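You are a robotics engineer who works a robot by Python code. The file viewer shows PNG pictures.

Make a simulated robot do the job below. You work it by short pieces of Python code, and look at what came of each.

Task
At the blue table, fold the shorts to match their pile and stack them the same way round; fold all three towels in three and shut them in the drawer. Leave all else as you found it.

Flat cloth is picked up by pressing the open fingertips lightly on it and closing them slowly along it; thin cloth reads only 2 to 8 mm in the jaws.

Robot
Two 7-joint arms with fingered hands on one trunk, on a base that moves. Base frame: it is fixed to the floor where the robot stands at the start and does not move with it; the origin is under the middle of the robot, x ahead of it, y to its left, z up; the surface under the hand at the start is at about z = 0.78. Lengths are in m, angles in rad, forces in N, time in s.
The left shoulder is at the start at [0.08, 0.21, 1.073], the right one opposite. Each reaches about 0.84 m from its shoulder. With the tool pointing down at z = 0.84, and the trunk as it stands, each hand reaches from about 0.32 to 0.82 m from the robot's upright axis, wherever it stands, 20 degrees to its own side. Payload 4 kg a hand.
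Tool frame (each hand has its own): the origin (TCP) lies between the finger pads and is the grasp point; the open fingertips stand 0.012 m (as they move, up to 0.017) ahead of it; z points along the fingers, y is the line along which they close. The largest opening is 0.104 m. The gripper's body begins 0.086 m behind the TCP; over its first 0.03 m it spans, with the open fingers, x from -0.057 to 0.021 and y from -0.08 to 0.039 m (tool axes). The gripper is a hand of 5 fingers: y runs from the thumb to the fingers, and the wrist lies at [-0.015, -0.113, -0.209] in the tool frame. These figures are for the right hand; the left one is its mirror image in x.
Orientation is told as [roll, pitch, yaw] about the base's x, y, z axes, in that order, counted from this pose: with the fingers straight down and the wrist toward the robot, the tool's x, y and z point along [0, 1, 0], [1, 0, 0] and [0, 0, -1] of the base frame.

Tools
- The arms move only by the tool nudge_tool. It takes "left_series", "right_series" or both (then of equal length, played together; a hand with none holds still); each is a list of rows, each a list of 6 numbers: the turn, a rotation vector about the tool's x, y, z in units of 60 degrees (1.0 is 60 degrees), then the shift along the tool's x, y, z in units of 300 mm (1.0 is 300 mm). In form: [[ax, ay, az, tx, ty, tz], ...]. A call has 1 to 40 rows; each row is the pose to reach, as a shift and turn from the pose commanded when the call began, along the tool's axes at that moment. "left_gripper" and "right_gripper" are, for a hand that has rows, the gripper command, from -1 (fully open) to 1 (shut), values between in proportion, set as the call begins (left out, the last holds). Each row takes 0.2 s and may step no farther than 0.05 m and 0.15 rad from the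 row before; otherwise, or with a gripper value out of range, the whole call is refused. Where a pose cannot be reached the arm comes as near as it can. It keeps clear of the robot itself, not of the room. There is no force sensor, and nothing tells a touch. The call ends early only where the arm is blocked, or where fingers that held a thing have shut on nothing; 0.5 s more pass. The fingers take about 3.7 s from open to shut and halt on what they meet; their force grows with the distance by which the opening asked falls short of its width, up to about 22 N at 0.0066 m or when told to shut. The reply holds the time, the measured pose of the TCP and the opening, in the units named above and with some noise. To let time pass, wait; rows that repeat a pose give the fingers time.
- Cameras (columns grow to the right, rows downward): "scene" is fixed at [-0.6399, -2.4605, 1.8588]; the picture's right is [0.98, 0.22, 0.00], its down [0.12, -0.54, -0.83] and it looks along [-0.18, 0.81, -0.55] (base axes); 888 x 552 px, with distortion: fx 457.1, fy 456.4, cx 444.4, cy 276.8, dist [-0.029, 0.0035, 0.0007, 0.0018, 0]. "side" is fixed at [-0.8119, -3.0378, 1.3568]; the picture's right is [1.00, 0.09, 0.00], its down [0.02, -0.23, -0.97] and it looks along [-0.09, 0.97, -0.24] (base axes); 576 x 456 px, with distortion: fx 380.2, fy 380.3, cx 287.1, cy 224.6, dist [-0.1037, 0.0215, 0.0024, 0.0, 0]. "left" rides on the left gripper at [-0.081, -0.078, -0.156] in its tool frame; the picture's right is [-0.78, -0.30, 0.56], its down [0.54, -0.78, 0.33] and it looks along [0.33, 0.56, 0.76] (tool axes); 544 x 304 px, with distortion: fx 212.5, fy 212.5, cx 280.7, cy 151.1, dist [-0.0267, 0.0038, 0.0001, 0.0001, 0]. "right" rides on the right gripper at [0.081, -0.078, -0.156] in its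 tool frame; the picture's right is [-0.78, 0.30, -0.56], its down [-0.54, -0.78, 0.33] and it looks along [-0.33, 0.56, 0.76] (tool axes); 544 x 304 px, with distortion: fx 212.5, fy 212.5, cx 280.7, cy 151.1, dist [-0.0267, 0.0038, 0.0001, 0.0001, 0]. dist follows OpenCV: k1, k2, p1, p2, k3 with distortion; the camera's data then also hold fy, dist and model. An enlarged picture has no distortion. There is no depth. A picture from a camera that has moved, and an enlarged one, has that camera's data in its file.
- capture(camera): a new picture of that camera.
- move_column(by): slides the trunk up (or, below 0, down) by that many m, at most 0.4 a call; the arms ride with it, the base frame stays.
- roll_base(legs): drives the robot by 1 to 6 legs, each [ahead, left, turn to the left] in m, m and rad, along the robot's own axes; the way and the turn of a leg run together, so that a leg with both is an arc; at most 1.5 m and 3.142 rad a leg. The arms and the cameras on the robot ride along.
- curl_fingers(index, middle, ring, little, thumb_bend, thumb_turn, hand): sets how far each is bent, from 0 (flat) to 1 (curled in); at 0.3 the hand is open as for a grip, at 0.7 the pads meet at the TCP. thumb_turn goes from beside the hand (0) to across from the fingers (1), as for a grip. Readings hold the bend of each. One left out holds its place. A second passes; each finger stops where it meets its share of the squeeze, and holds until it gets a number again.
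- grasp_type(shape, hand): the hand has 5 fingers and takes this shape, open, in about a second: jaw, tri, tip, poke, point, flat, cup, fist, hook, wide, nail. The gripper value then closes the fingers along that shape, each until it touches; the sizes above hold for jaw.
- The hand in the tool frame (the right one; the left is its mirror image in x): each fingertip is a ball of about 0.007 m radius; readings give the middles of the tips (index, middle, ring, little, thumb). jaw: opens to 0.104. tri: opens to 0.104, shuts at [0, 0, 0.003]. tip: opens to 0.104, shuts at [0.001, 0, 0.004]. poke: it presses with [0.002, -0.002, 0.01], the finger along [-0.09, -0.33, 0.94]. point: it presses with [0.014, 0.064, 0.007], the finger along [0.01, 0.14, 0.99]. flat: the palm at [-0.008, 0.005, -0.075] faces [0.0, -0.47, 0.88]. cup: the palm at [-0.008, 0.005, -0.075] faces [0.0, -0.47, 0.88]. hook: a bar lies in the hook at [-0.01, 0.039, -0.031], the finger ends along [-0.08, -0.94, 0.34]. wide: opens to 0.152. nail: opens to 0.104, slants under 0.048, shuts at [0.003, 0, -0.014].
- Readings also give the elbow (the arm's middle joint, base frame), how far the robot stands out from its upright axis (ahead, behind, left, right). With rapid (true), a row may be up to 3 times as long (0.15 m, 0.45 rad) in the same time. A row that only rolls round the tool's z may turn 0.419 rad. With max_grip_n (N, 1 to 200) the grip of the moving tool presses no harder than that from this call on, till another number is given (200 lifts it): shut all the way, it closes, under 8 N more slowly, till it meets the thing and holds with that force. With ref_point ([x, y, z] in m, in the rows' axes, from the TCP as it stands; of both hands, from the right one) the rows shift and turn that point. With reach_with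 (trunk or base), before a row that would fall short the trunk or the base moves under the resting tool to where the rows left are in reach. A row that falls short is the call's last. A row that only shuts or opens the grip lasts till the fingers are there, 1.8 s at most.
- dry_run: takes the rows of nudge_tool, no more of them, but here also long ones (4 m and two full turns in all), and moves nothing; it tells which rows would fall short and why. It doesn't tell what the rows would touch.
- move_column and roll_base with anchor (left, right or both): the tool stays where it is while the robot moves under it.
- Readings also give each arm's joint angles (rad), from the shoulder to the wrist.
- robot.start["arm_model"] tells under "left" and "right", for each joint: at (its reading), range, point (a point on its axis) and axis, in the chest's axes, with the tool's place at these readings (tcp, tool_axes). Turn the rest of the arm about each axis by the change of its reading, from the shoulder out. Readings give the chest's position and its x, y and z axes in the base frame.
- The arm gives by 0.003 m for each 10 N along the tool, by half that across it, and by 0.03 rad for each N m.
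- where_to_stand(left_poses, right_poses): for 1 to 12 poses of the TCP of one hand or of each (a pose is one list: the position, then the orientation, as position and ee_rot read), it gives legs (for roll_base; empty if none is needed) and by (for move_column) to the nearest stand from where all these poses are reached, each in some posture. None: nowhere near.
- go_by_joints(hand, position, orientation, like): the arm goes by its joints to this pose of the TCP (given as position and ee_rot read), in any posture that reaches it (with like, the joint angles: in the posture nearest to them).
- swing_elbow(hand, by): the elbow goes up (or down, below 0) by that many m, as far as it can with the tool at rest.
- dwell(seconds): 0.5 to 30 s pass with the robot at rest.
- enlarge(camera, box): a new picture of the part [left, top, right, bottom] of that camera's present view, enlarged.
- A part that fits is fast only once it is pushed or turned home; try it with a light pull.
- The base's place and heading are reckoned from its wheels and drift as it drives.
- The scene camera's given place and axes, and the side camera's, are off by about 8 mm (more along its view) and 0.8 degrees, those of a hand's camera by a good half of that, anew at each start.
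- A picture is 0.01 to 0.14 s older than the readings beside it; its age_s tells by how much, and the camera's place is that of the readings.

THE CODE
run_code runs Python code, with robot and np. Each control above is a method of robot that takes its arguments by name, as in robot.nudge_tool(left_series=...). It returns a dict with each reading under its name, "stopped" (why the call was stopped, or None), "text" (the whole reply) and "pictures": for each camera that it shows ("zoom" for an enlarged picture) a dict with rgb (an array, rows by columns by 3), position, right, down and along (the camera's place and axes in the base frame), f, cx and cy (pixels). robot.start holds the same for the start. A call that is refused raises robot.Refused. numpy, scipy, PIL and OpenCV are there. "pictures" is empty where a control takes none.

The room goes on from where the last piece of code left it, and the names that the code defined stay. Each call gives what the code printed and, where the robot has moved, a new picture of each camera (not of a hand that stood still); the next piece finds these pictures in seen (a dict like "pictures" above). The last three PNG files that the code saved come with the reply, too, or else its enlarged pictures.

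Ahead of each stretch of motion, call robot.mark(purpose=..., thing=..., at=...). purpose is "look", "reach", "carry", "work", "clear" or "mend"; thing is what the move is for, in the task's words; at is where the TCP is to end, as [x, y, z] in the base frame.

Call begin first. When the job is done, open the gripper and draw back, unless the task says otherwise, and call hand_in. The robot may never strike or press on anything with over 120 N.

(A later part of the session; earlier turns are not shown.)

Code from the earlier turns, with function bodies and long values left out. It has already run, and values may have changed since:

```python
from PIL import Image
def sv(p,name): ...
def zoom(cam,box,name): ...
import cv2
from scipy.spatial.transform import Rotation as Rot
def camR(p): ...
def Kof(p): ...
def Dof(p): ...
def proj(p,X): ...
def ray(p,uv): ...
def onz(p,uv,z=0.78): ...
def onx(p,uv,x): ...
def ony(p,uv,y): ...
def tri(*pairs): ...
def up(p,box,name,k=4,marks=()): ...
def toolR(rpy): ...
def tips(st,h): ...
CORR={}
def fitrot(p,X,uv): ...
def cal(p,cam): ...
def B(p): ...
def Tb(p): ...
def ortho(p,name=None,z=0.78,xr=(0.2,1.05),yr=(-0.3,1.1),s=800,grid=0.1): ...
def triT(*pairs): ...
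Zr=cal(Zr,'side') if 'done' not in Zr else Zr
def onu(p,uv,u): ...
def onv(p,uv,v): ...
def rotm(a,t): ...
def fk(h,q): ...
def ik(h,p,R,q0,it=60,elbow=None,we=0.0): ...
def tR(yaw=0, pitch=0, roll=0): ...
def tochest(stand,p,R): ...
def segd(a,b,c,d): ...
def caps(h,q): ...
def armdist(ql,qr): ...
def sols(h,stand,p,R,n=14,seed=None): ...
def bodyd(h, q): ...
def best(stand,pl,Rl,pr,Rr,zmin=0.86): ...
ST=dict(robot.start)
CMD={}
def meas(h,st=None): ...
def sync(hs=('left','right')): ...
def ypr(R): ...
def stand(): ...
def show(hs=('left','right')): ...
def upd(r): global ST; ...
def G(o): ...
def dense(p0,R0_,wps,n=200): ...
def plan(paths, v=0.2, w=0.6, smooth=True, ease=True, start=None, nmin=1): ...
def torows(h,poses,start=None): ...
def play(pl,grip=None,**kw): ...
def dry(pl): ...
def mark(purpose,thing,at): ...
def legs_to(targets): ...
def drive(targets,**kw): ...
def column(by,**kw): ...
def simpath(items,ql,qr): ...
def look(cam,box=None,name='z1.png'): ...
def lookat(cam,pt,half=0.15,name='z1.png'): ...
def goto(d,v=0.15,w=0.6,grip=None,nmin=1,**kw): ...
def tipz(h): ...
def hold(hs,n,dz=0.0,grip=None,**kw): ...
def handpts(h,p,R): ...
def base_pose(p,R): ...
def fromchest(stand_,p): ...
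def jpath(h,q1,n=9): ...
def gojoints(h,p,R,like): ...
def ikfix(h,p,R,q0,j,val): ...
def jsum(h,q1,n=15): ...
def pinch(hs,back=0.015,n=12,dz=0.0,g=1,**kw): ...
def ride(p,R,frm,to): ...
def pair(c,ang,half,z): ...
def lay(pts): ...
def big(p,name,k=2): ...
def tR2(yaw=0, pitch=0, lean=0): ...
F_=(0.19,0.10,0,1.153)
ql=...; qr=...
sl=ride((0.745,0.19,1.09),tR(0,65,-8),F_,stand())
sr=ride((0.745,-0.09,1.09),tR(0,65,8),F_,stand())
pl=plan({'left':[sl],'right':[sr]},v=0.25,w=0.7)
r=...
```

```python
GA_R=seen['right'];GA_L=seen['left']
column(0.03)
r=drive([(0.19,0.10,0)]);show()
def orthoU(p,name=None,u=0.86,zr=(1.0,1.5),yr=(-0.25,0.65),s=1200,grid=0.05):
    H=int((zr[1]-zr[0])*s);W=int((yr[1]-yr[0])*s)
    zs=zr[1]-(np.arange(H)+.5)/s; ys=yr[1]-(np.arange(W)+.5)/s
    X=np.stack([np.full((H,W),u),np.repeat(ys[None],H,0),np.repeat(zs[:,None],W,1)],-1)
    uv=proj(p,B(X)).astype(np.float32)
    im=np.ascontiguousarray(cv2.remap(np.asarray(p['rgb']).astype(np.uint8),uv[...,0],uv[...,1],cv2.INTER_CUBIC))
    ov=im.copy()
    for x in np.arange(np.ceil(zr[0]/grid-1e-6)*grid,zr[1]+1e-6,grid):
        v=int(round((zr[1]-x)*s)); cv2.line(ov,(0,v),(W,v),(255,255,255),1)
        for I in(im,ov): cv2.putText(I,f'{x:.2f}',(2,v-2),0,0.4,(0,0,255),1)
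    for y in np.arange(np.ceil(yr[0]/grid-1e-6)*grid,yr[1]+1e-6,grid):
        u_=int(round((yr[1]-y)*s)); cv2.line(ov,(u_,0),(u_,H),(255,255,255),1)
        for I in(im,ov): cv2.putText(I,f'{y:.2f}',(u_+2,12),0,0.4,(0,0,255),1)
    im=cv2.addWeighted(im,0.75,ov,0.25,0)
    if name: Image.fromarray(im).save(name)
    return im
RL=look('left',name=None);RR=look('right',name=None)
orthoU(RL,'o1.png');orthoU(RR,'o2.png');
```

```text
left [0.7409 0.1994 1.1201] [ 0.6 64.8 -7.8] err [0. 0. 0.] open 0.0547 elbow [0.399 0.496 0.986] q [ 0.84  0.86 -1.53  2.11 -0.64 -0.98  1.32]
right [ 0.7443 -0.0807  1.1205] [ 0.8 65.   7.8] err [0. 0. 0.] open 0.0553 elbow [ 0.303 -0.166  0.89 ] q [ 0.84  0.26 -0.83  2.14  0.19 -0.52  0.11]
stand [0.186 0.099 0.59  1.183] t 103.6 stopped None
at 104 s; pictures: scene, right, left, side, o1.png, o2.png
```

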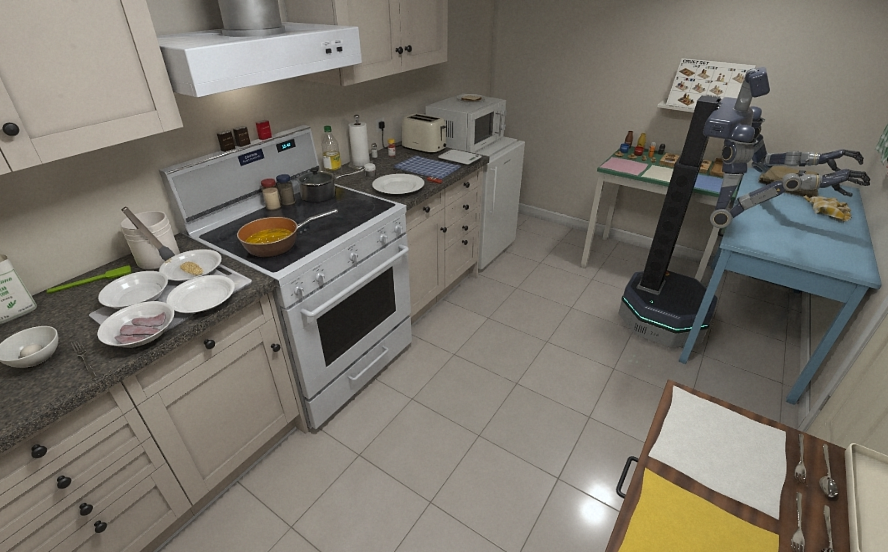

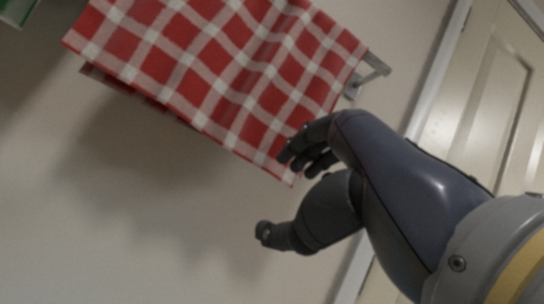

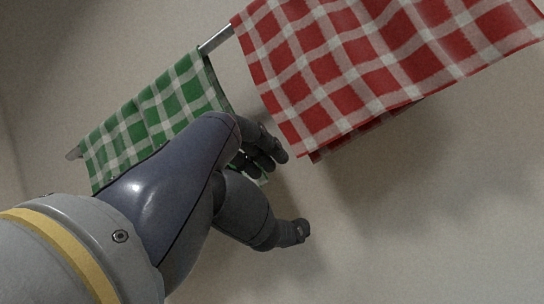

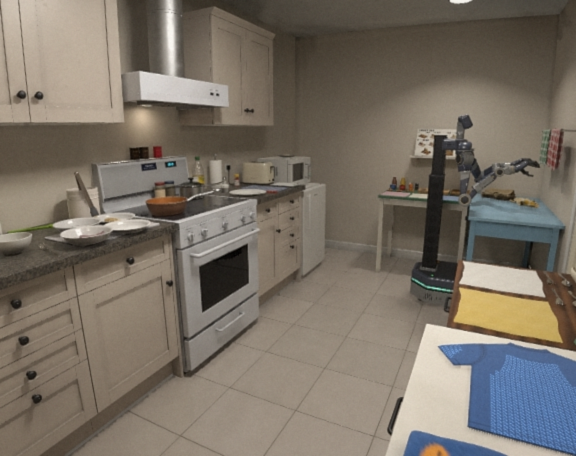

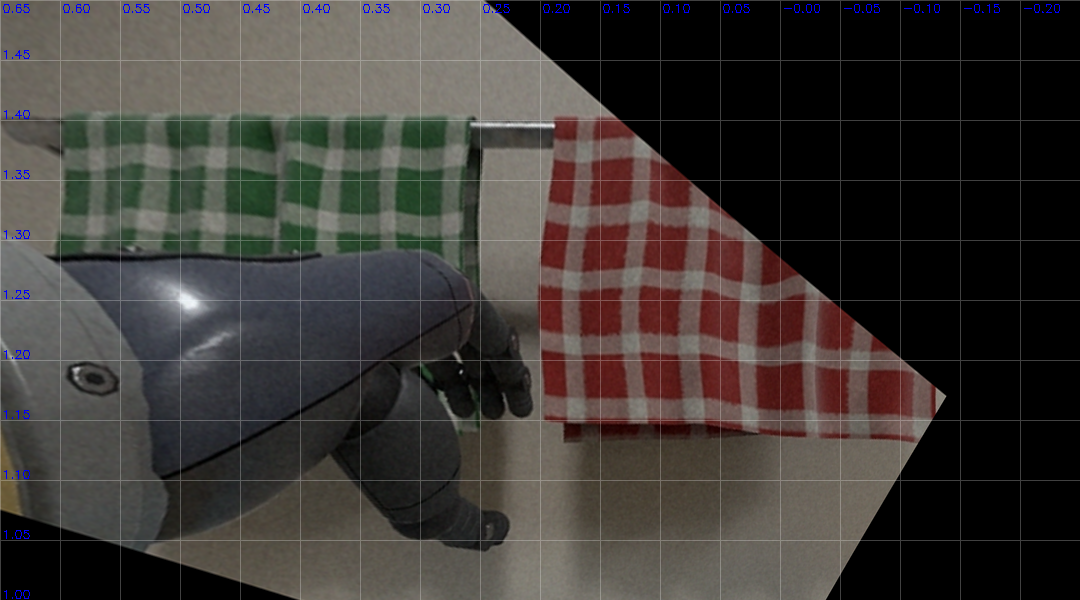

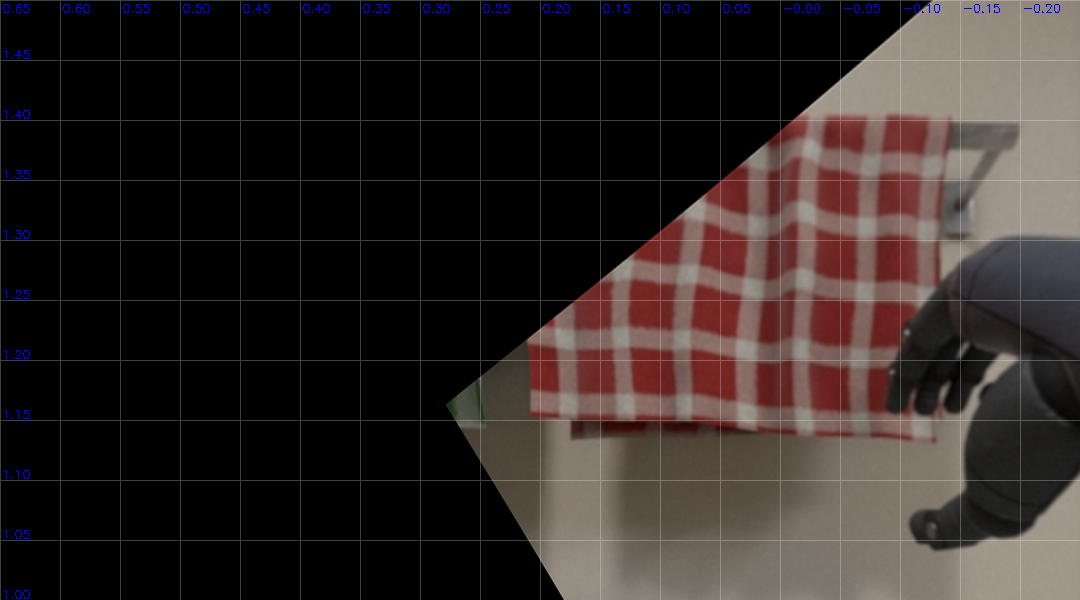

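```python
a=look('left',[270,110,370,190],None);b=look('right',[40,10,170,110],None);c=look('right',[220,130,320,200],None);d=look('left',[440,10,544,100],None)
def quad(ps,name):
    ims=[np.asarray(p['rgb']).astype(np.uint8).copy() for p in ps]
    for im in ims:
        for u in range(50,im.shape[1],50): cv2.line(im,(u,0),(u,5),(0,0,255),1);cv2.putText(im,str(u),(u-10,15),0,0.33,(0,0,255),1)
        for v in range(50,im.shape[0],50): cv2.line(im,(0,v),(5,v),(0,0,255),1);cv2.putText(im,str(v),(7,v+4),0,0.33,(0,0,255),1)
    H=max(i.shape[0] for i in ims);W=max(i.shape[1] for i in ims)
    out=np.zeros((H*((len(ims)+1)//2),W*2,3),np.uint8)
    for k,im in enumerate(ims): out[(k//2)*H:(k//2)*H+im.shape[0],(k%2)*W:(k%2)*W+im.shape[1]]=im
    Image.fromarray(out).save(name);print('tile',W,H)
quad([a,b,c,d],'q.png')
Zr2=look('side',[520,115,576,180],'z2.png')
print(triT((RL,(297,158)),(RR,(62,41))),triT((RL,(311,163)),(RR,(80,72))),triT((RR,(292,187)),(Zr,(320,386))))
```

```text
tile 544 307
(array([0.843, 0.193, 1.151]), array([0.0031, 0.0031])) (array([0.879, 0.185, 1.135]), array([0.0002, 0.0002])) (array([ 0.854, -0.129,  1.132]), array([0.0007, 0.0007]))
at 104 s; pictures: q.png, z2.png
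```

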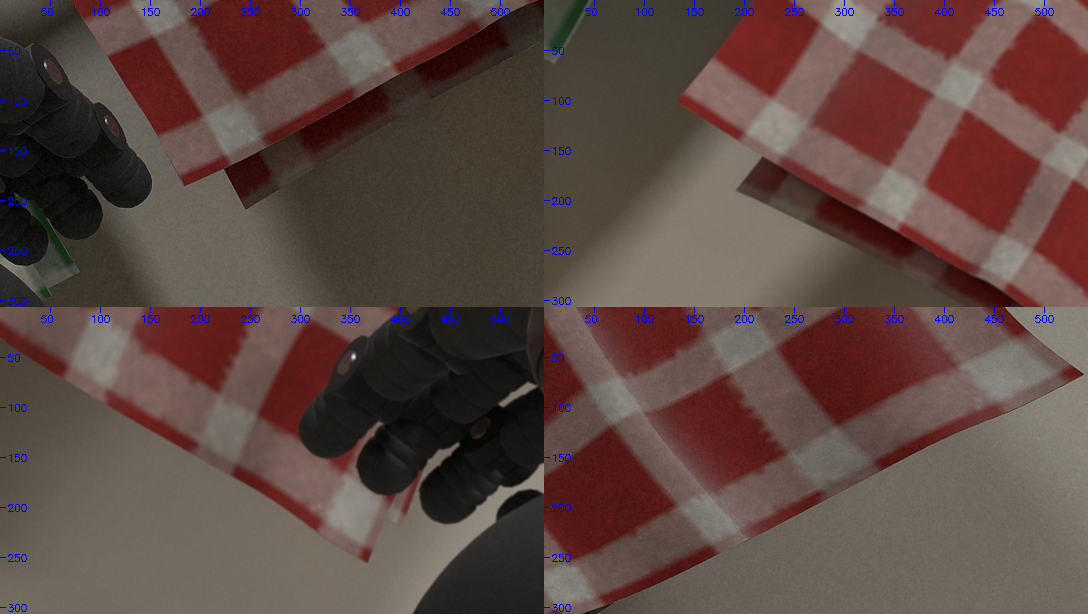

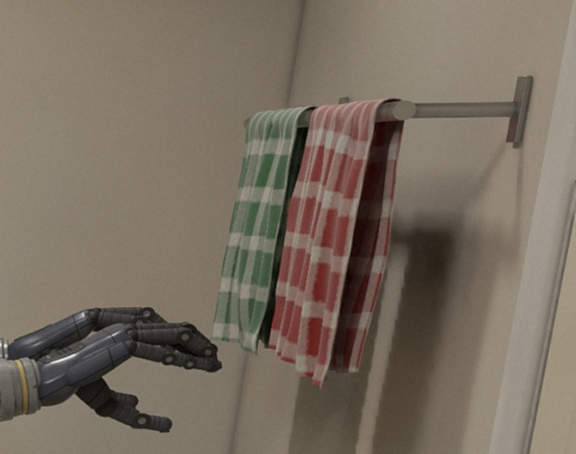

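```python
print('front L',triT((a,(184,185)),(b,(135,100))))
print('back L',triT((a,(246,209)),(b,(193,190))))
print('front R',triT((c,(368,256)),(d,(539,67))),triT((c,(368,256)),(Zr2,(320,386))))
print('back R',triT((c,(397,216)),(Zr2,(358,371))))
print('cross L1',triT((a,(232,127)),(b,(232,132))),'cross L2',triT((a,(365,60)),(b,(347,192))))
print('cross R1',triT((c,(347,200)),(d,(470,67))),'cross R2',triT((c,(227,122)),(d,(283,150))))
```

```text
front L (array([0.841, 0.192, 1.149]), array([0.0022, 0.0022]))
back L (array([0.872, 0.181, 1.132]), array([0.0017, 0.0017]))
front R (array([ 0.856, -0.13 ,  1.13 ]), array([0.0006, 0.0006])) (array([ 0.854, -0.13 ,  1.131]), array([0.0003, 0.0003]))
back R (array([ 0.881, -0.142,  1.149]), array([0.0006, 0.0006]))
cross L1 (array([0.851, 0.169, 1.159]), array([0.0011, 0.0011])) cross L2 (array([0.838, 0.119, 1.157]), array([0.003, 0.003]))
cross R1 (array([ 0.852, -0.114,  1.142]), array([0.0017, 0.0017])) cross R2 (array([ 0.864, -0.069,  1.148]), array([0.0005, 0.0005]))
at 104 s; pictures: none, as the robot has not moved
```

```python
pl=plan({'left':[((0.795,0.183,1.118),tR(0,102,-12)),((0.842,0.172,1.128),tR(0,130,-15))],
         'right':[((0.80,-0.10,1.112),tR(0,102,12)),((0.846,-0.11,1.118),tR(0,128,15))]},v=0.15,w=0.6)
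t=dry(pl);print(t)
if t.startswith('every'):
    r=play(pl,grip={'left':G(0.04),'right':G(0.04)});show()
    print(Tb(tips(ST,'left')).round(3),Tb(tips(ST,'right')).round(3))
    a=lookat('left',CMD['left'][0]+[0,0,0.015],0.07,None);b=lookat('right',CMD['right'][0]+[0,0,0.015],0.07,None);quad([a,b],'q.png')
    Zr2=lookat('side',(0.85,0.03,1.14),0.16,'z2.png')
```

```text
every row is in reach
left fingertips at the last pose, as now bent (base frame): [[0.825, -0.147, 1.156], [0.833, -0.133, 1.16], [0.841, -0.118, 1.161], [0.84, -0.098, 1.157], [0.869, -0.158, 1.104]]
right fingertips at the last pose, as now bent (base frame): [[0.731, -0.399, 1.146], [0.728, -0.416, 1.15], [0.722, -0.431, 1.15], [0.712, -0.446, 1.145], [0.77, -0.421, 1.091]]
left [0.8426 0.171  1.1276] [180.   50.  164.8] err [ 0.6 -1.  -0.4] open 0.0405 elbow [0.514 0.372 1.026] q [ 0.15  1.03 -1.45  0.53 -2.07 -1.7   2.88]
right [ 0.8461 -0.1108  1.1178] [ 179.9   51.9 -164.9] err [ 0.1 -0.8 -0.2] open 0.0414 elbow [ 0.47  -0.218  0.988] q [ 0.44  0.9  -1.03  0.57  0.59  1.63  0.06]
stand [0.186 0.099 0.59  1.183] t 106.5 stopped None
[[0.827 0.164 1.15 ]
 [0.831 0.181 1.152]
 [0.83  0.197 1.154]
 [0.823 0.216 1.15 ]
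 [0.862 0.171 1.108]] [[ 0.831 -0.104  1.141]
 [ 0.835 -0.121  1.143]
 [ 0.836 -0.137  1.144]
 [ 0.828 -0.156  1.141]
 [ 0.866 -0.11   1.098]]
tile 544 307
at 106 s; pictures: scene, right, left, side, q.png, z2.png
```

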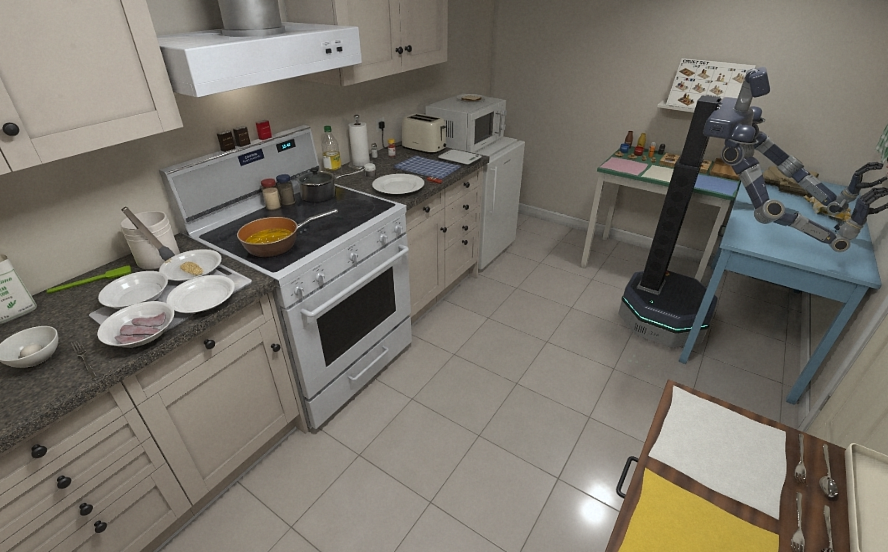

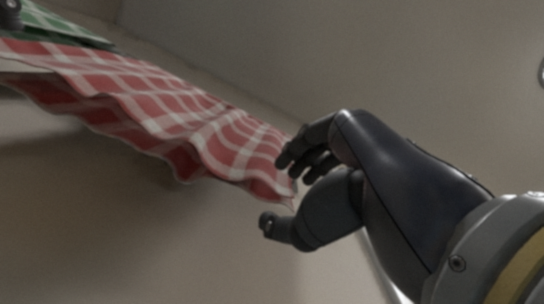

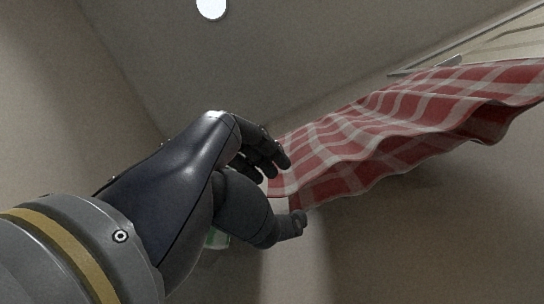

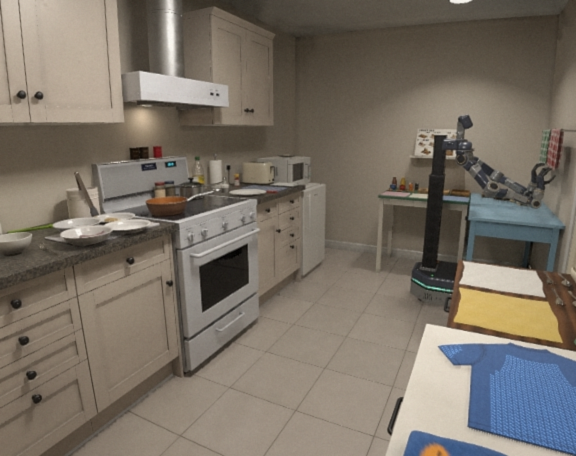

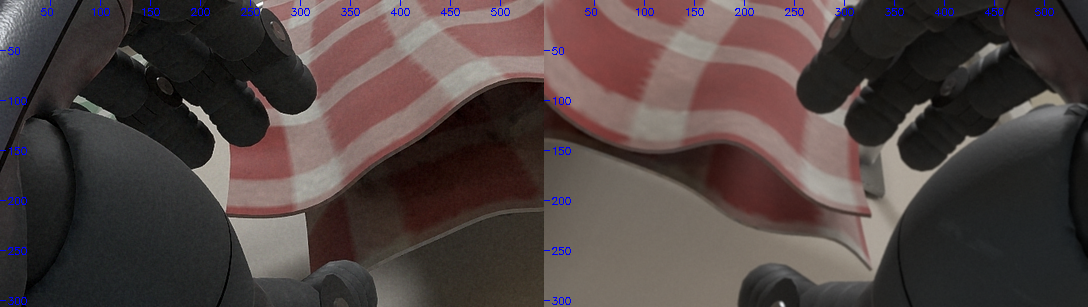

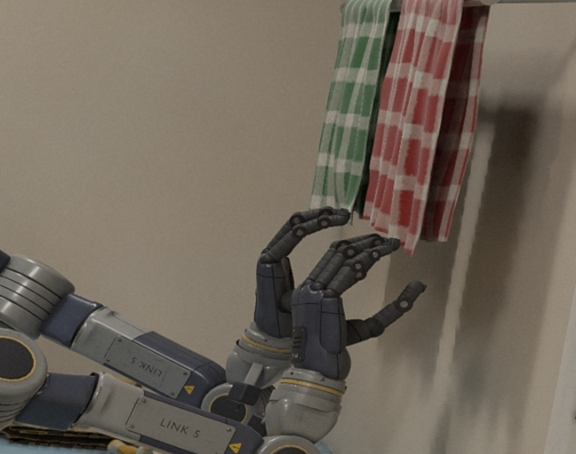

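```python
print('L tips px',proj(a,tips(ST,'left')).round(),'R tips px',proj(b,tips(ST,'right')).round())
for q in [(227,217),(290,214),(330,200),(380,165)]: print('L front',Tb(onz(a,q,1.149)).round(3))
for q in [(310,280),(370,262),(430,237)]: print('L back',Tb(onz(a,q,1.133)).round(3))
for q in [(326,216),(290,208),(250,182),(200,147)]: print('R front',Tb(onz(b,q,1.133)).round(3))
for q in [(326,268),(295,240),(240,228),(190,215)]: print('R back',Tb(onz(b,q,1.148)).round(3))
```

```text
L tips px [[275.  85.]
 [225. 120.]
 [169. 139.]
 [ 95. 153.]
 [319. 294.]] R tips px [[281.  86.]
 [329. 121.]
 [379. 144.]
 [456. 157.]
 [227. 300.]]
L front [0.855 0.193 1.149]
L front [0.862 0.177 1.149]
L front [0.864 0.165 1.149]
L front [0.86  0.149 1.149]
L back [0.874 0.177 1.133]
L back [0.876 0.161 1.133]
L back [0.876 0.145 1.133]
R front [ 0.856 -0.131  1.133]
R front [ 0.858 -0.121  1.133]
R front [ 0.856 -0.108  1.133]
R front [ 0.853 -0.092  1.133]
R back [ 0.88  -0.144  1.148]
R back [ 0.875 -0.131  1.148]
R back [ 0.879 -0.115  1.148]
R back [ 0.882 -0.1    1.148]
at 106 s; pictures: none, as the robot has not moved
```

```python
Tl=tips(ST,'left');obs=[(292,88),(243,121),(188,143)]
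Rc=camR(a)
dc=np.mean([Rc@ray(a,o)-Rc@((x-a['position'])/np.linalg.norm(x-a['position'])) for x,o in zip(Tl[:3],obs)],0)
dist=np.linalg.norm(Tl[1]-a['position']);print(dc,dist,a['f'])
bdir=Rc@((Tl[1]-a['position'])/dist)
HC={'left':(Rot.from_rotvec(np.cross(bdir+dc*0.5,bdir)).as_matrix(),-dc*0.5*dist)}
def cal(p,cam):
    q=dict(p)
    if cam in('scene','side'):
        for k in('right','down','along'): q[k]=CORR[cam]@np.array(p[k])
    elif cam in HC:
        dR,dt=HC[cam];Rc=camR(p)
        M=Rc.T@dR
        q['right'],q['down'],q['along']=M[:,0],M[:,1],M[:,2];q['position']=np.array(p['position'])+Rc.T@dt
    return q
a2=cal(a,'left');print(proj(a2,Tl).round())
for q in [(227,217),(290,214),(330,200),(380,165)]: print('L front',Tb(onz(a2,q,1.149)).round(3))
for q in [(310,280),(370,262),(430,237)]: print('L back',Tb(onz(a2,q,1.133)).round(3))
RL2=cal(RL,'left')
print(triT((RL2,(297,158)),(RR,(62,41)),(a2,(227,217))),triT((RL2,(311,163)),(RR,(80,72))))
```

```text
[0.02232931 0.00285922 0.00107527] 0.21151461000659574 787.5
[[293.  88.]
 [243. 123.]
 [187. 142.]
 [113. 155.]
 [339. 297.]]
L front [0.853 0.197 1.149]
L front [0.86  0.181 1.149]
L front [0.861 0.169 1.149]
L front [0.857 0.153 1.149]
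L back [0.871 0.181 1.133]
L back [0.873 0.165 1.133]
L back [0.873 0.149 1.133]
(array([0.854, 0.2  , 1.154]), array([0.0015, 0.0022, 0.0017])) (array([0.889, 0.191, 1.137]), array([0.0015, 0.0015]))
at 106 s; pictures: none, as the robot has not moved
```

```python
pl=plan({'left':[((0.840,0.18,1.157),None),((0.854,0.18,1.160),None),((0.854,0.18,1.178),None)],
         'right':[((0.847,-0.112,1.135),None),((0.848,-0.113,1.143),None),((0.848,-0.113,1.158),None)]},v=0.04,smooth=False)
r=play(pl);show()
a=lookat('left',CMD['left'][0],0.07,None);b=lookat('right',CMD['right'][0],0.07,None);quad([a,b],'q.png')
Zr2=lookat('side',(0.85,0.03,1.14),0.16,'z2.png')
```

```text
left [0.8532 0.1801 1.1786] [-179.9   50.   164.8] err [-0.8  0.1  0.6] open 0.0405 elbow [0.519 0.395 1.046] q [ 0.23  1.1  -1.45  0.67 -2.06 -1.58  2.85]
right [ 0.8488 -0.1136  1.1577] [ 179.9   51.9 -164.9] err [ 0.8 -0.6 -0.3] open 0.0414 elbow [ 0.466 -0.231  0.992] q [ 0.5   0.91 -1.02  0.72  0.58  1.5   0.05]
stand [0.186 0.099 0.59  1.183] t 109.4 stopped None
tile 544 307
at 110 s; pictures: scene, right, left, side, q.png, z2.png
```

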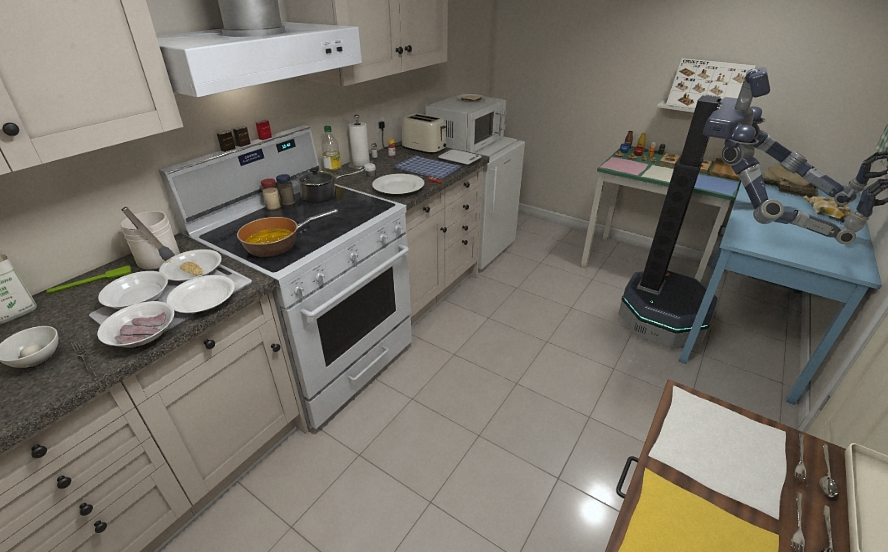

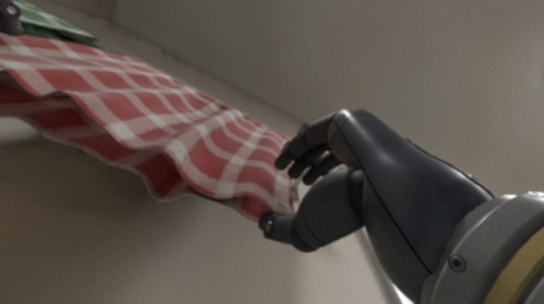

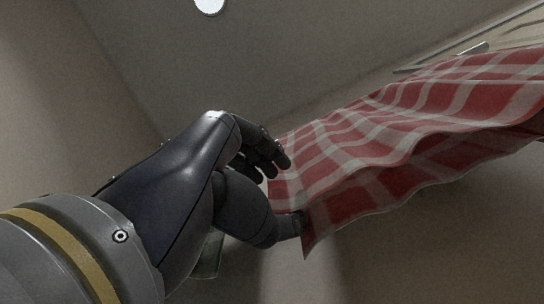

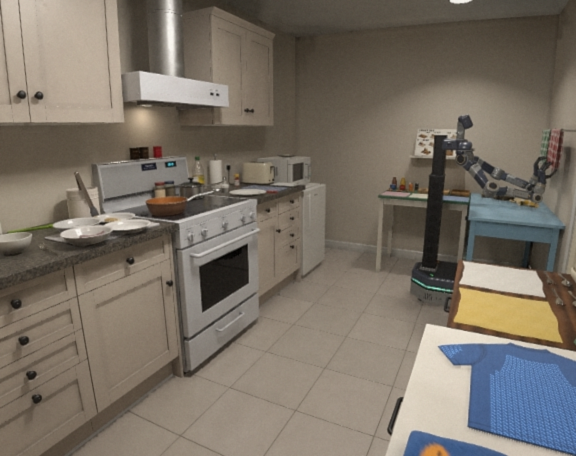

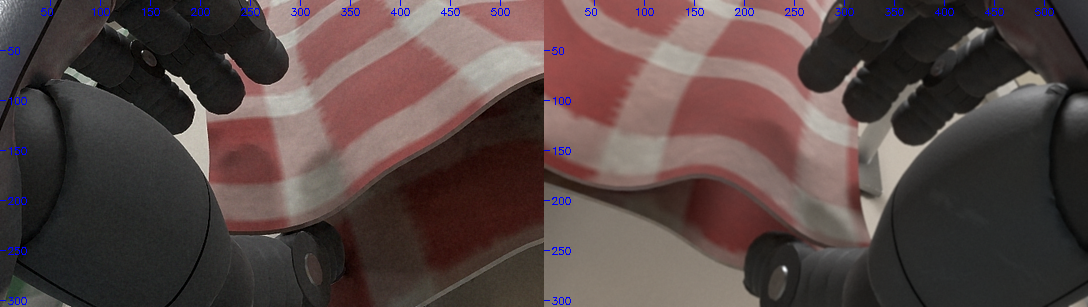

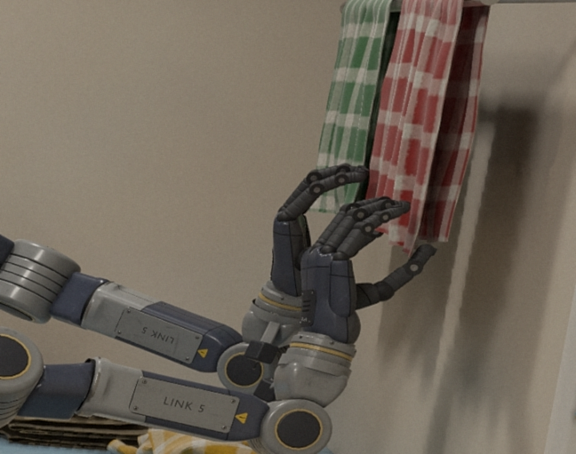

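```python
r=hold(['left','right'],8,dz=0.002,grip={'left':1,'right':1});show();print(ST['left_fingertips'],ST['right_fingertips'])
a=lookat('left',CMD['left'][0],0.07,None);b=lookat('right',CMD['right'][0],0.07,None);quad([a,b],'q.png')
pl=plan({'left':[((0.80,0.176,1.19),tR(0,120,-15)),((0.70,0.15,1.27),tR(0,95,-14)),((0.62,0.128,1.37),tR(0,70,-12))],
         'right':[((0.797,-0.117,1.175),tR(0,118,15)),((0.70,-0.145,1.265),tR(0,95,14)),((0.62,-0.168,1.37),tR(0,70,12))]},v=0.2)
print(dry(pl))
```

```text
left [0.8535 0.1798 1.1803] [180.   50.1 164.8] err [-0.5 -0.2  0.3] open 0.0 elbow [0.519 0.395 1.046] q [ 0.23  1.1  -1.45  0.67 -2.06 -1.58  2.85]
right [ 0.8482 -0.1137  1.1593] [ 179.9   51.9 -164.9] err [ 0.2 -0.7 -0.7] open 0.0 elbow [ 0.466 -0.233  0.991] q [ 0.5   0.91 -1.02  0.73  0.58  1.49  0.05]
stand [0.186 0.099 0.59  1.183] t 111.6 stopped None
[[-0.0057, 0.0014, 0.0042], [0.0108, 0.0017, 0.0052], [0.0285, -0.0009, -0.0005], [0.0426, 0.0018, -0.0118], [0.0003, -0.0102, 0.0047]] [[0.0061, 0.0055, 0.0054], [-0.0111, 0.002, 0.0038], [-0.0274, 0.0004, -0.0001], [-0.0429, 0.0015, -0.012], [-0.0001, -0.0093, 0.0034]]
tile 544 307
every row is in reach
left fingertips at the last pose, as now bent (base frame): [[0.623, -0.116, 1.371], [0.63, -0.104, 1.368], [0.638, -0.084, 1.367], [0.638, -0.066, 1.373], [0.623, -0.108, 1.363]]
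right fingertips at the last pose, as now bent (base frame): [[0.521, -0.379, 1.373], [0.517, -0.395, 1.37], [0.51, -0.41, 1.368], [0.496, -0.424, 1.372], [0.516, -0.383, 1.363]]
at 113 s; pictures: scene, right, left, side, q.png
```

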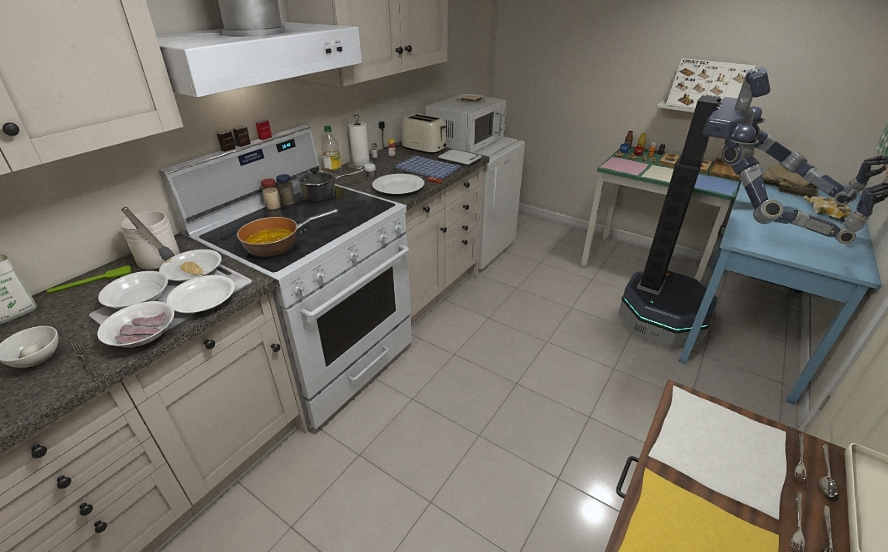

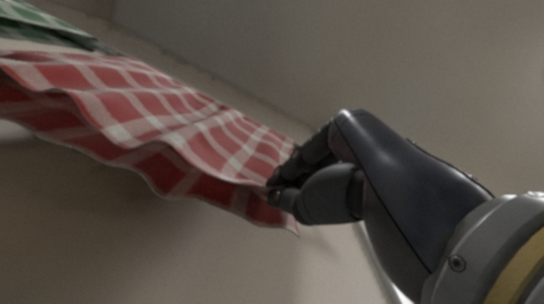

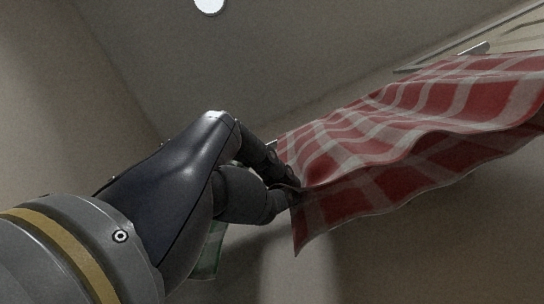

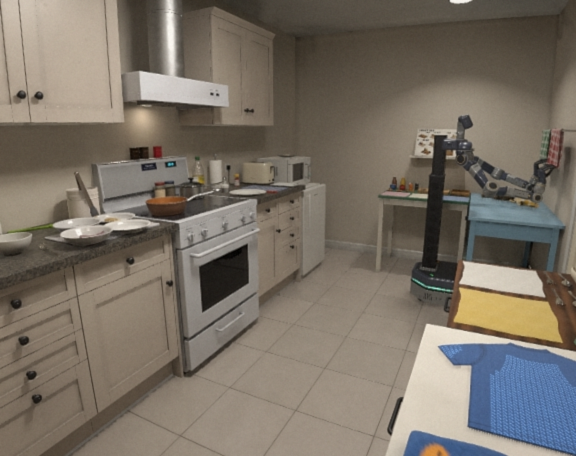

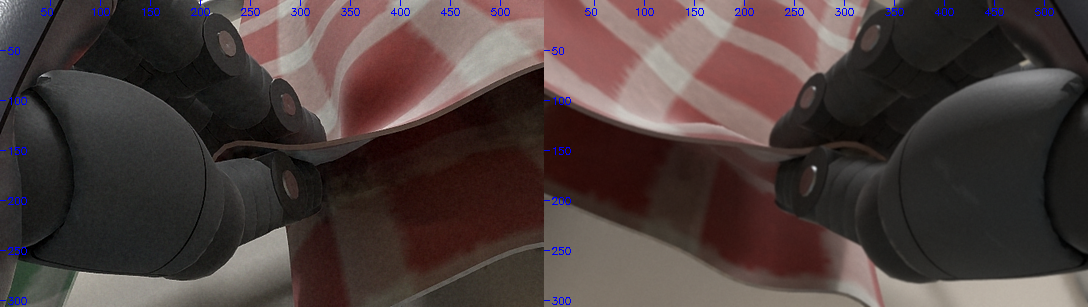

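```python
mark('carry','red towel',(0.32,0.13,1.37))
pl=plan({'left':[((0.80,0.18,1.19),tR(0,120,-15)),((0.71,0.182,1.265),tR(0,95,-14)),((0.635,0.184,1.36),tR(0,68,-12))],
         'right':[((0.797,-0.115,1.175),tR(0,118,15)),((0.71,-0.117,1.26),tR(0,95,14)),((0.635,-0.118,1.36),tR(0,68,12))]},v=0.2)
t=dry(pl);print(t[:60])
if t.startswith('every'):
    r=play(pl);show()
    Zy=lookat('side',(0.7,0.03,1.25),0.35,'z1.png')
    if not r.get('stopped'):
        r=drive([(-0.13,0.099,0.5)]);show()
        Zy=lookat('side',(0.4,0.03,1.1),0.5,'z2.png');Zx=lookat('scene',(0.4,0.03,1.08),0.55,'z3.png')
```

```text
every row is in reach
left fingertips at the last pose, as n
left [0.6338 0.1838 1.3603] [ -0.1  67.9 -12. ] err [-1.2 -0.2  0.3] open 0.0 elbow [0.519 0.471 1.176] q [ 0.51  1.6  -0.72  2.29  0.3  -1.61  1.03]
right [ 0.6346 -0.1187  1.3602] [ 0.2 68.1 11.9] err [-0.4 -0.7  0.2] open 0.0 elbow [ 0.442 -0.329  1.075] q [ 0.9   1.26 -0.31  2.3   0.77 -1.33  0.59]
stand [0.186 0.099 0.59  1.184] t 116.2 stopped None
left [0.3254 0.1821 1.3589] [  0.1  67.8 -12.1] err [0. 0. 0.] open 0.0 elbow [0.206 0.47  1.175] q [ 0.51  1.59 -0.72  2.28  0.3  -1.61  1.03]
right [ 0.3262 -0.1209  1.3582] [ 0.3 67.9 11.8] err [0. 0. 0.] open 0.0 elbow [ 0.13  -0.33   1.073] q [ 0.89  1.26 -0.32  2.3   0.76 -1.33  0.59]
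stand [-0.124  0.097  0.87   1.184] t 119.3 stopped None
at 121 s; pictures: scene, right, left, side, z1.png, z2.png, z3.png
```

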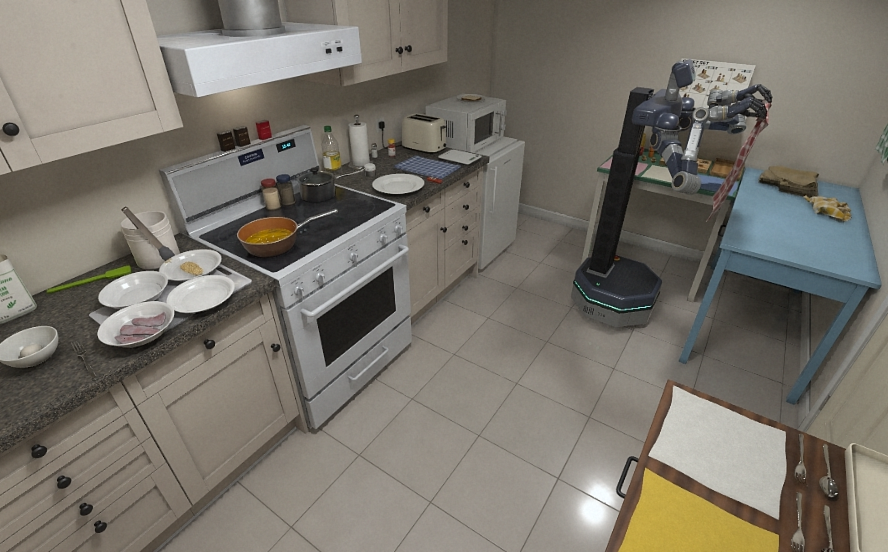

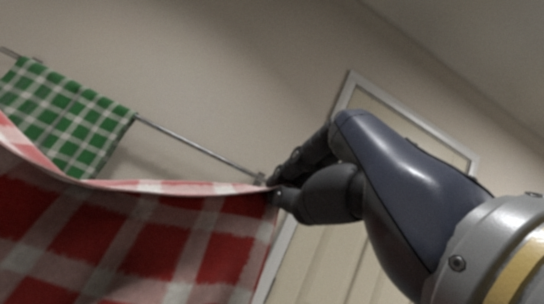

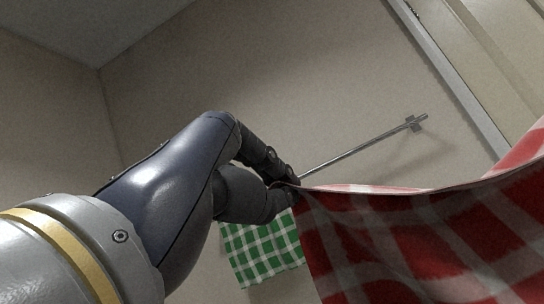

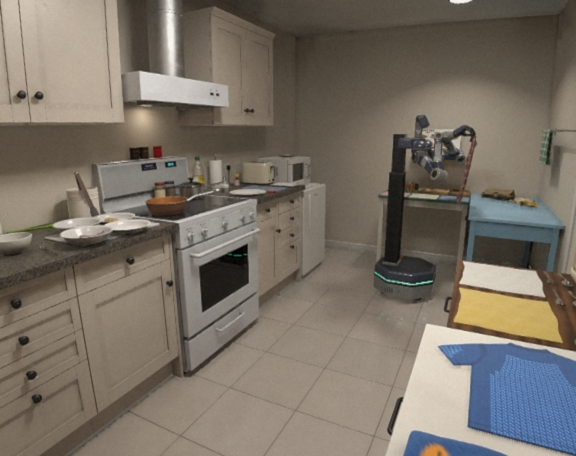

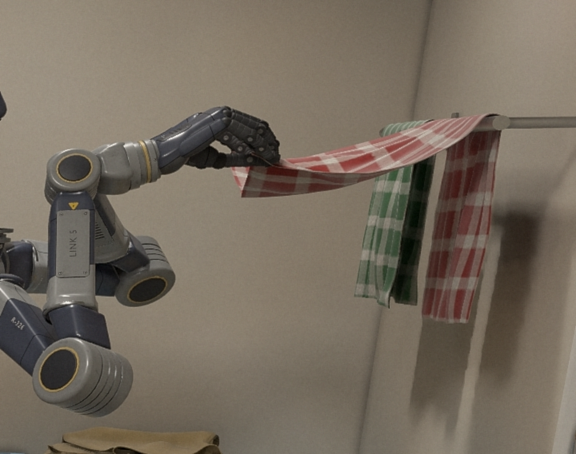

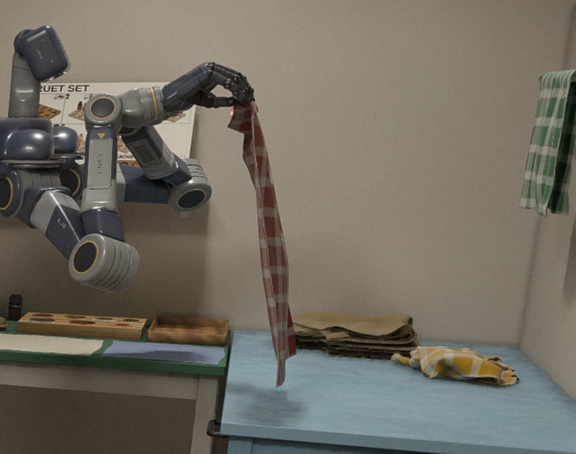

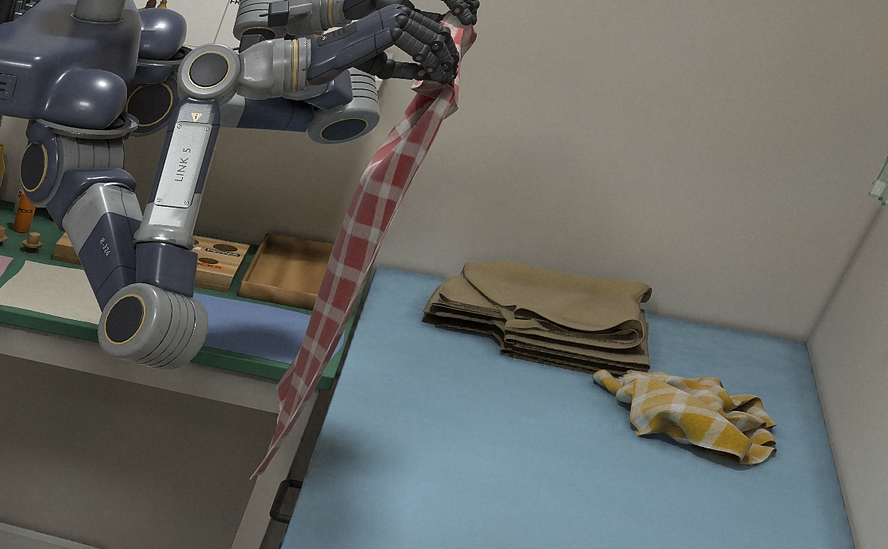

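```python
def two(u,vc,z,half,pitch,lean=12,toe=0):
    return ((u,vc+half,z),tR(-toe,pitch,-lean)),((u,vc-half,z),tR(toe,pitch,lean))
def plan2(ws,**kw):
    return plan({'left':[w[0] for w in ws],'right':[w[1] for w in ws]},**kw)
pl=plan2([two(0.305,-0.025,1.335,0.158,60)],v=0.06,w=0.3)
t=dry(pl);print(t[:200])
if t.startswith('every'):
    r=play(pl);show()
    Zy=lookat('side',(0.35,0.0,1.05),0.45,'z2.png');Zx=lookat('scene',(0.35,0.0,1.05),0.55,'z3.png')
```

```text
every row is in reach
left fingertips at the last pose, as now bent (base frame): [[0.331, 0.005, 1.337], [0.337, 0.017, 1.334], [0.344, 0.037, 1.332], [0.345, 0.055, 1.339], [0.329, 0.012, 1.329]]
ri
left [0.3018 0.1325 1.3361] [ -0.1  60.4 -12.1] err [-3.2 -0.5  1.1] open 0.0 elbow [0.233 0.413 1.216] q [ 0.29  1.72 -0.81  2.24  0.33 -1.87  1.14]
right [ 0.3015 -0.1827  1.3361] [ 0.1 59.9 12. ] err [-3.5  0.3  1.1] open 0.0 elbow [ 0.089 -0.351  1.061] q [ 1.07  1.21 -0.16  2.22  1.1  -1.43  0.43]
stand [-0.124  0.097  0.87   1.184] t 125.9 stopped None
at 127 s; pictures: scene, right, left, side, z2.png, z3.png
```

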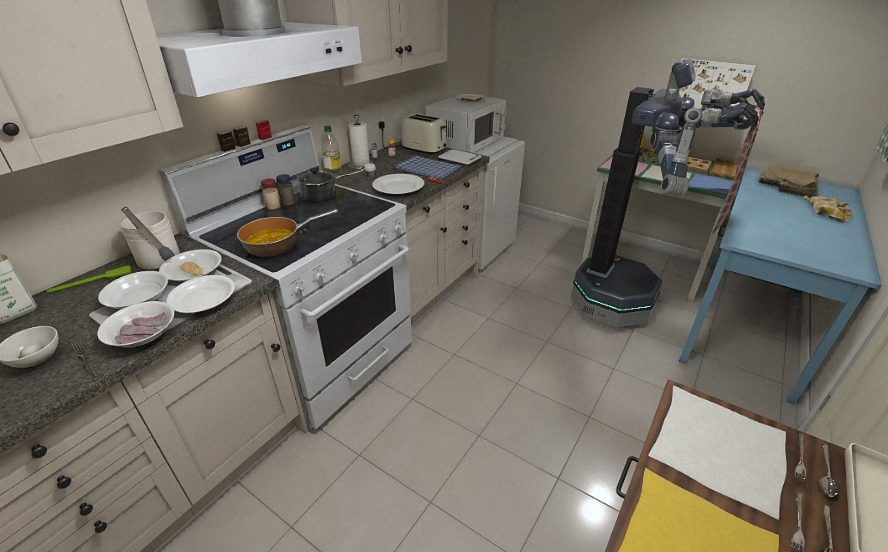

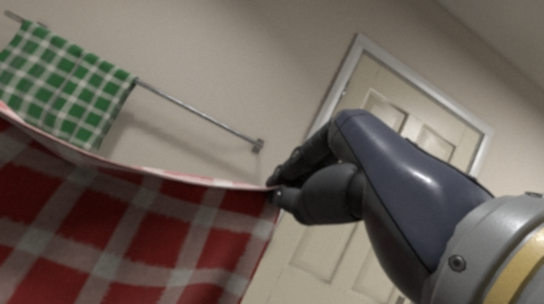

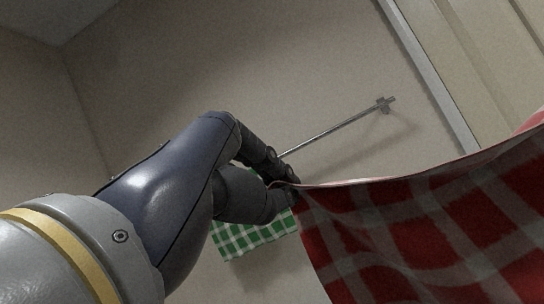

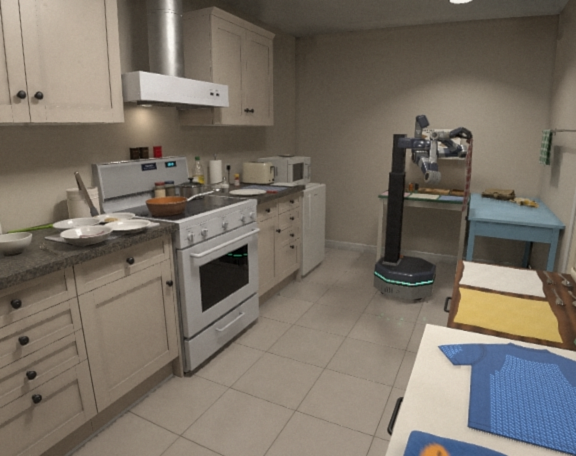

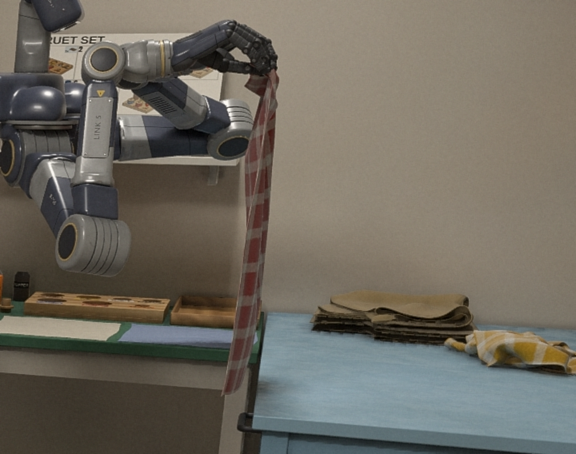

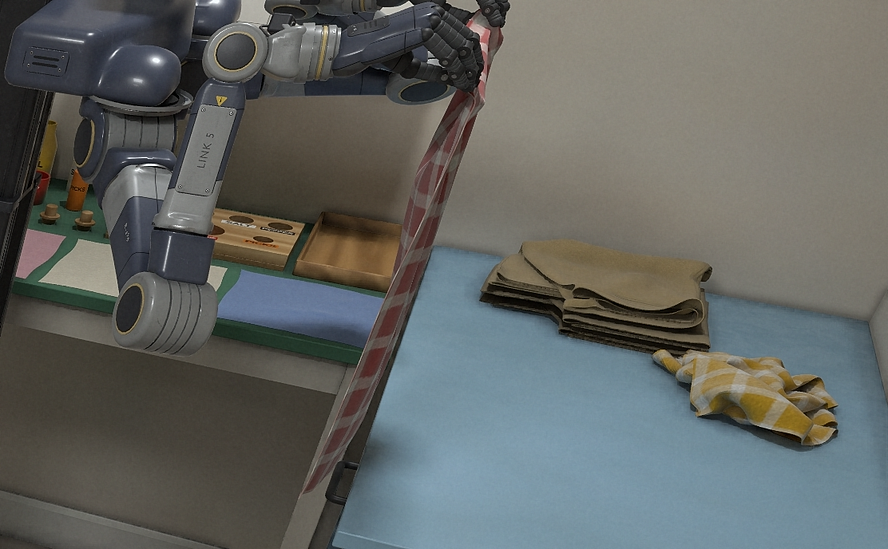

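```python
print(onv(Zy,(224,394),-0.2),onv(Zx,(303,493),-0.2),triT((Zy,(224,394)),(Zx,(303,493))))
print(Tb(onz(Zx,(330,549),0.7815)), Tb(onz(Zy,(253,416),0.7815)))
pl=plan2([two(0.305,-0.025,1.275,0.159,55),two(0.40,-0.025,1.255,0.159,52),two(0.52,-0.025,1.17,0.159,46),two(0.70,-0.025,0.99,0.159,38)],v=0.15,smooth=False)
print(dry(pl)[:400])
```

```text
[ 0.294 -0.2    0.805] [ 0.289 -0.2    0.813] (array([ 0.291, -0.169,  0.799]), array([0.0023, 0.0023]))
[ 0.33952256 -0.27508119  0.7815    ] [ 0.34097802 -0.24699865  0.7815    ]
every row is in reach
left fingertips at the last pose, as now bent (base frame): [[0.7, -0.14, 0.992], [0.705, -0.128, 0.988], [0.712, -0.107, 0.987], [0.715, -0.09, 0.996], [0.695, -0.132, 0.986]]
right fingertips at the last pose, as now bent (base frame): [[0.589, -0.422, 0.992], [0.583, -0.438, 0.989], [0.575, -0.452, 0.988], [0.565, -0.468, 0.995], [0.581, -0.425, 0.988]]
at 130 s; pictures: scene, side
```

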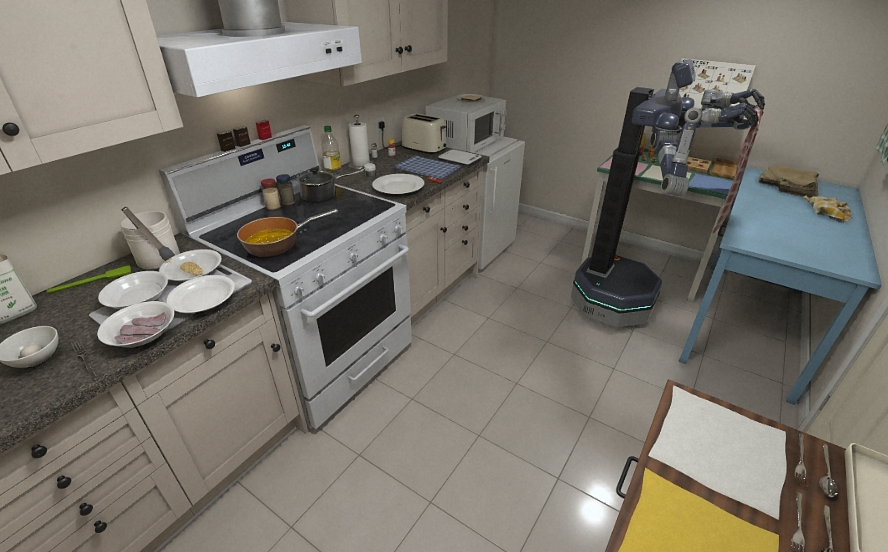

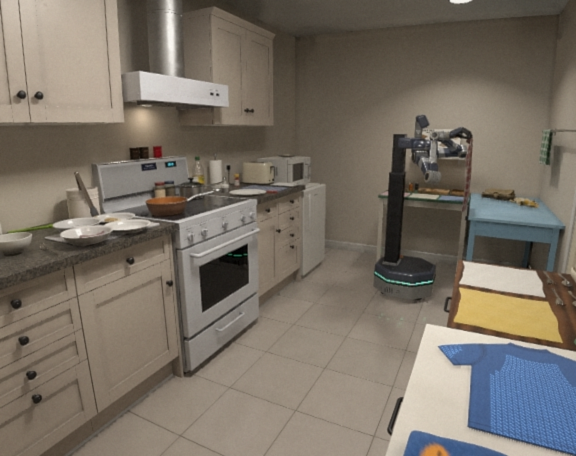

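```python
mark('work','red towel',(0.56,0.13,0.80))
pl=plan2([two(0.308,-0.025,1.292,0.159,57),two(0.44,-0.025,1.262,0.159,52),two(0.58,-0.025,1.19,0.159,46),two(0.62,-0.025,1.12,0.159,43)],v=0.14)
r=play(pl);show()
Zy=lookat('side',(0.5,0.0,0.95),0.35,'z2.png');Zx=lookat('scene',(0.5,0.0,0.9),0.35,'z3.png')
ortho(Zx,'o1.png',z=0.783,xr=(0.28,0.8),yr=(-0.3,0.25),s=1200,grid=0.05);
```

```text
left [0.6178 0.1335 1.123 ] [  0.   43.3 -11.9] err [-2.2 -0.5  3. ] open 0.0 elbow [0.218 0.415 1.092] q [ 0.3   1.29 -1.13  1.29  0.14 -0.82  1.1 ]
right [ 0.6175 -0.183   1.1227] [ 0.2 43.3 11.7] err [-2.5  1.   2.7] open 0.0 elbow [ 0.152 -0.264  1.015] q [ 0.63  1.03 -0.57  1.29  0.76 -0.75  0.  ]
stand [-0.124  0.097  0.87   1.184] t 134.8 stopped None
at 136 s; pictures: scene, right, left, side, z2.png, z3.png, o1.png
```

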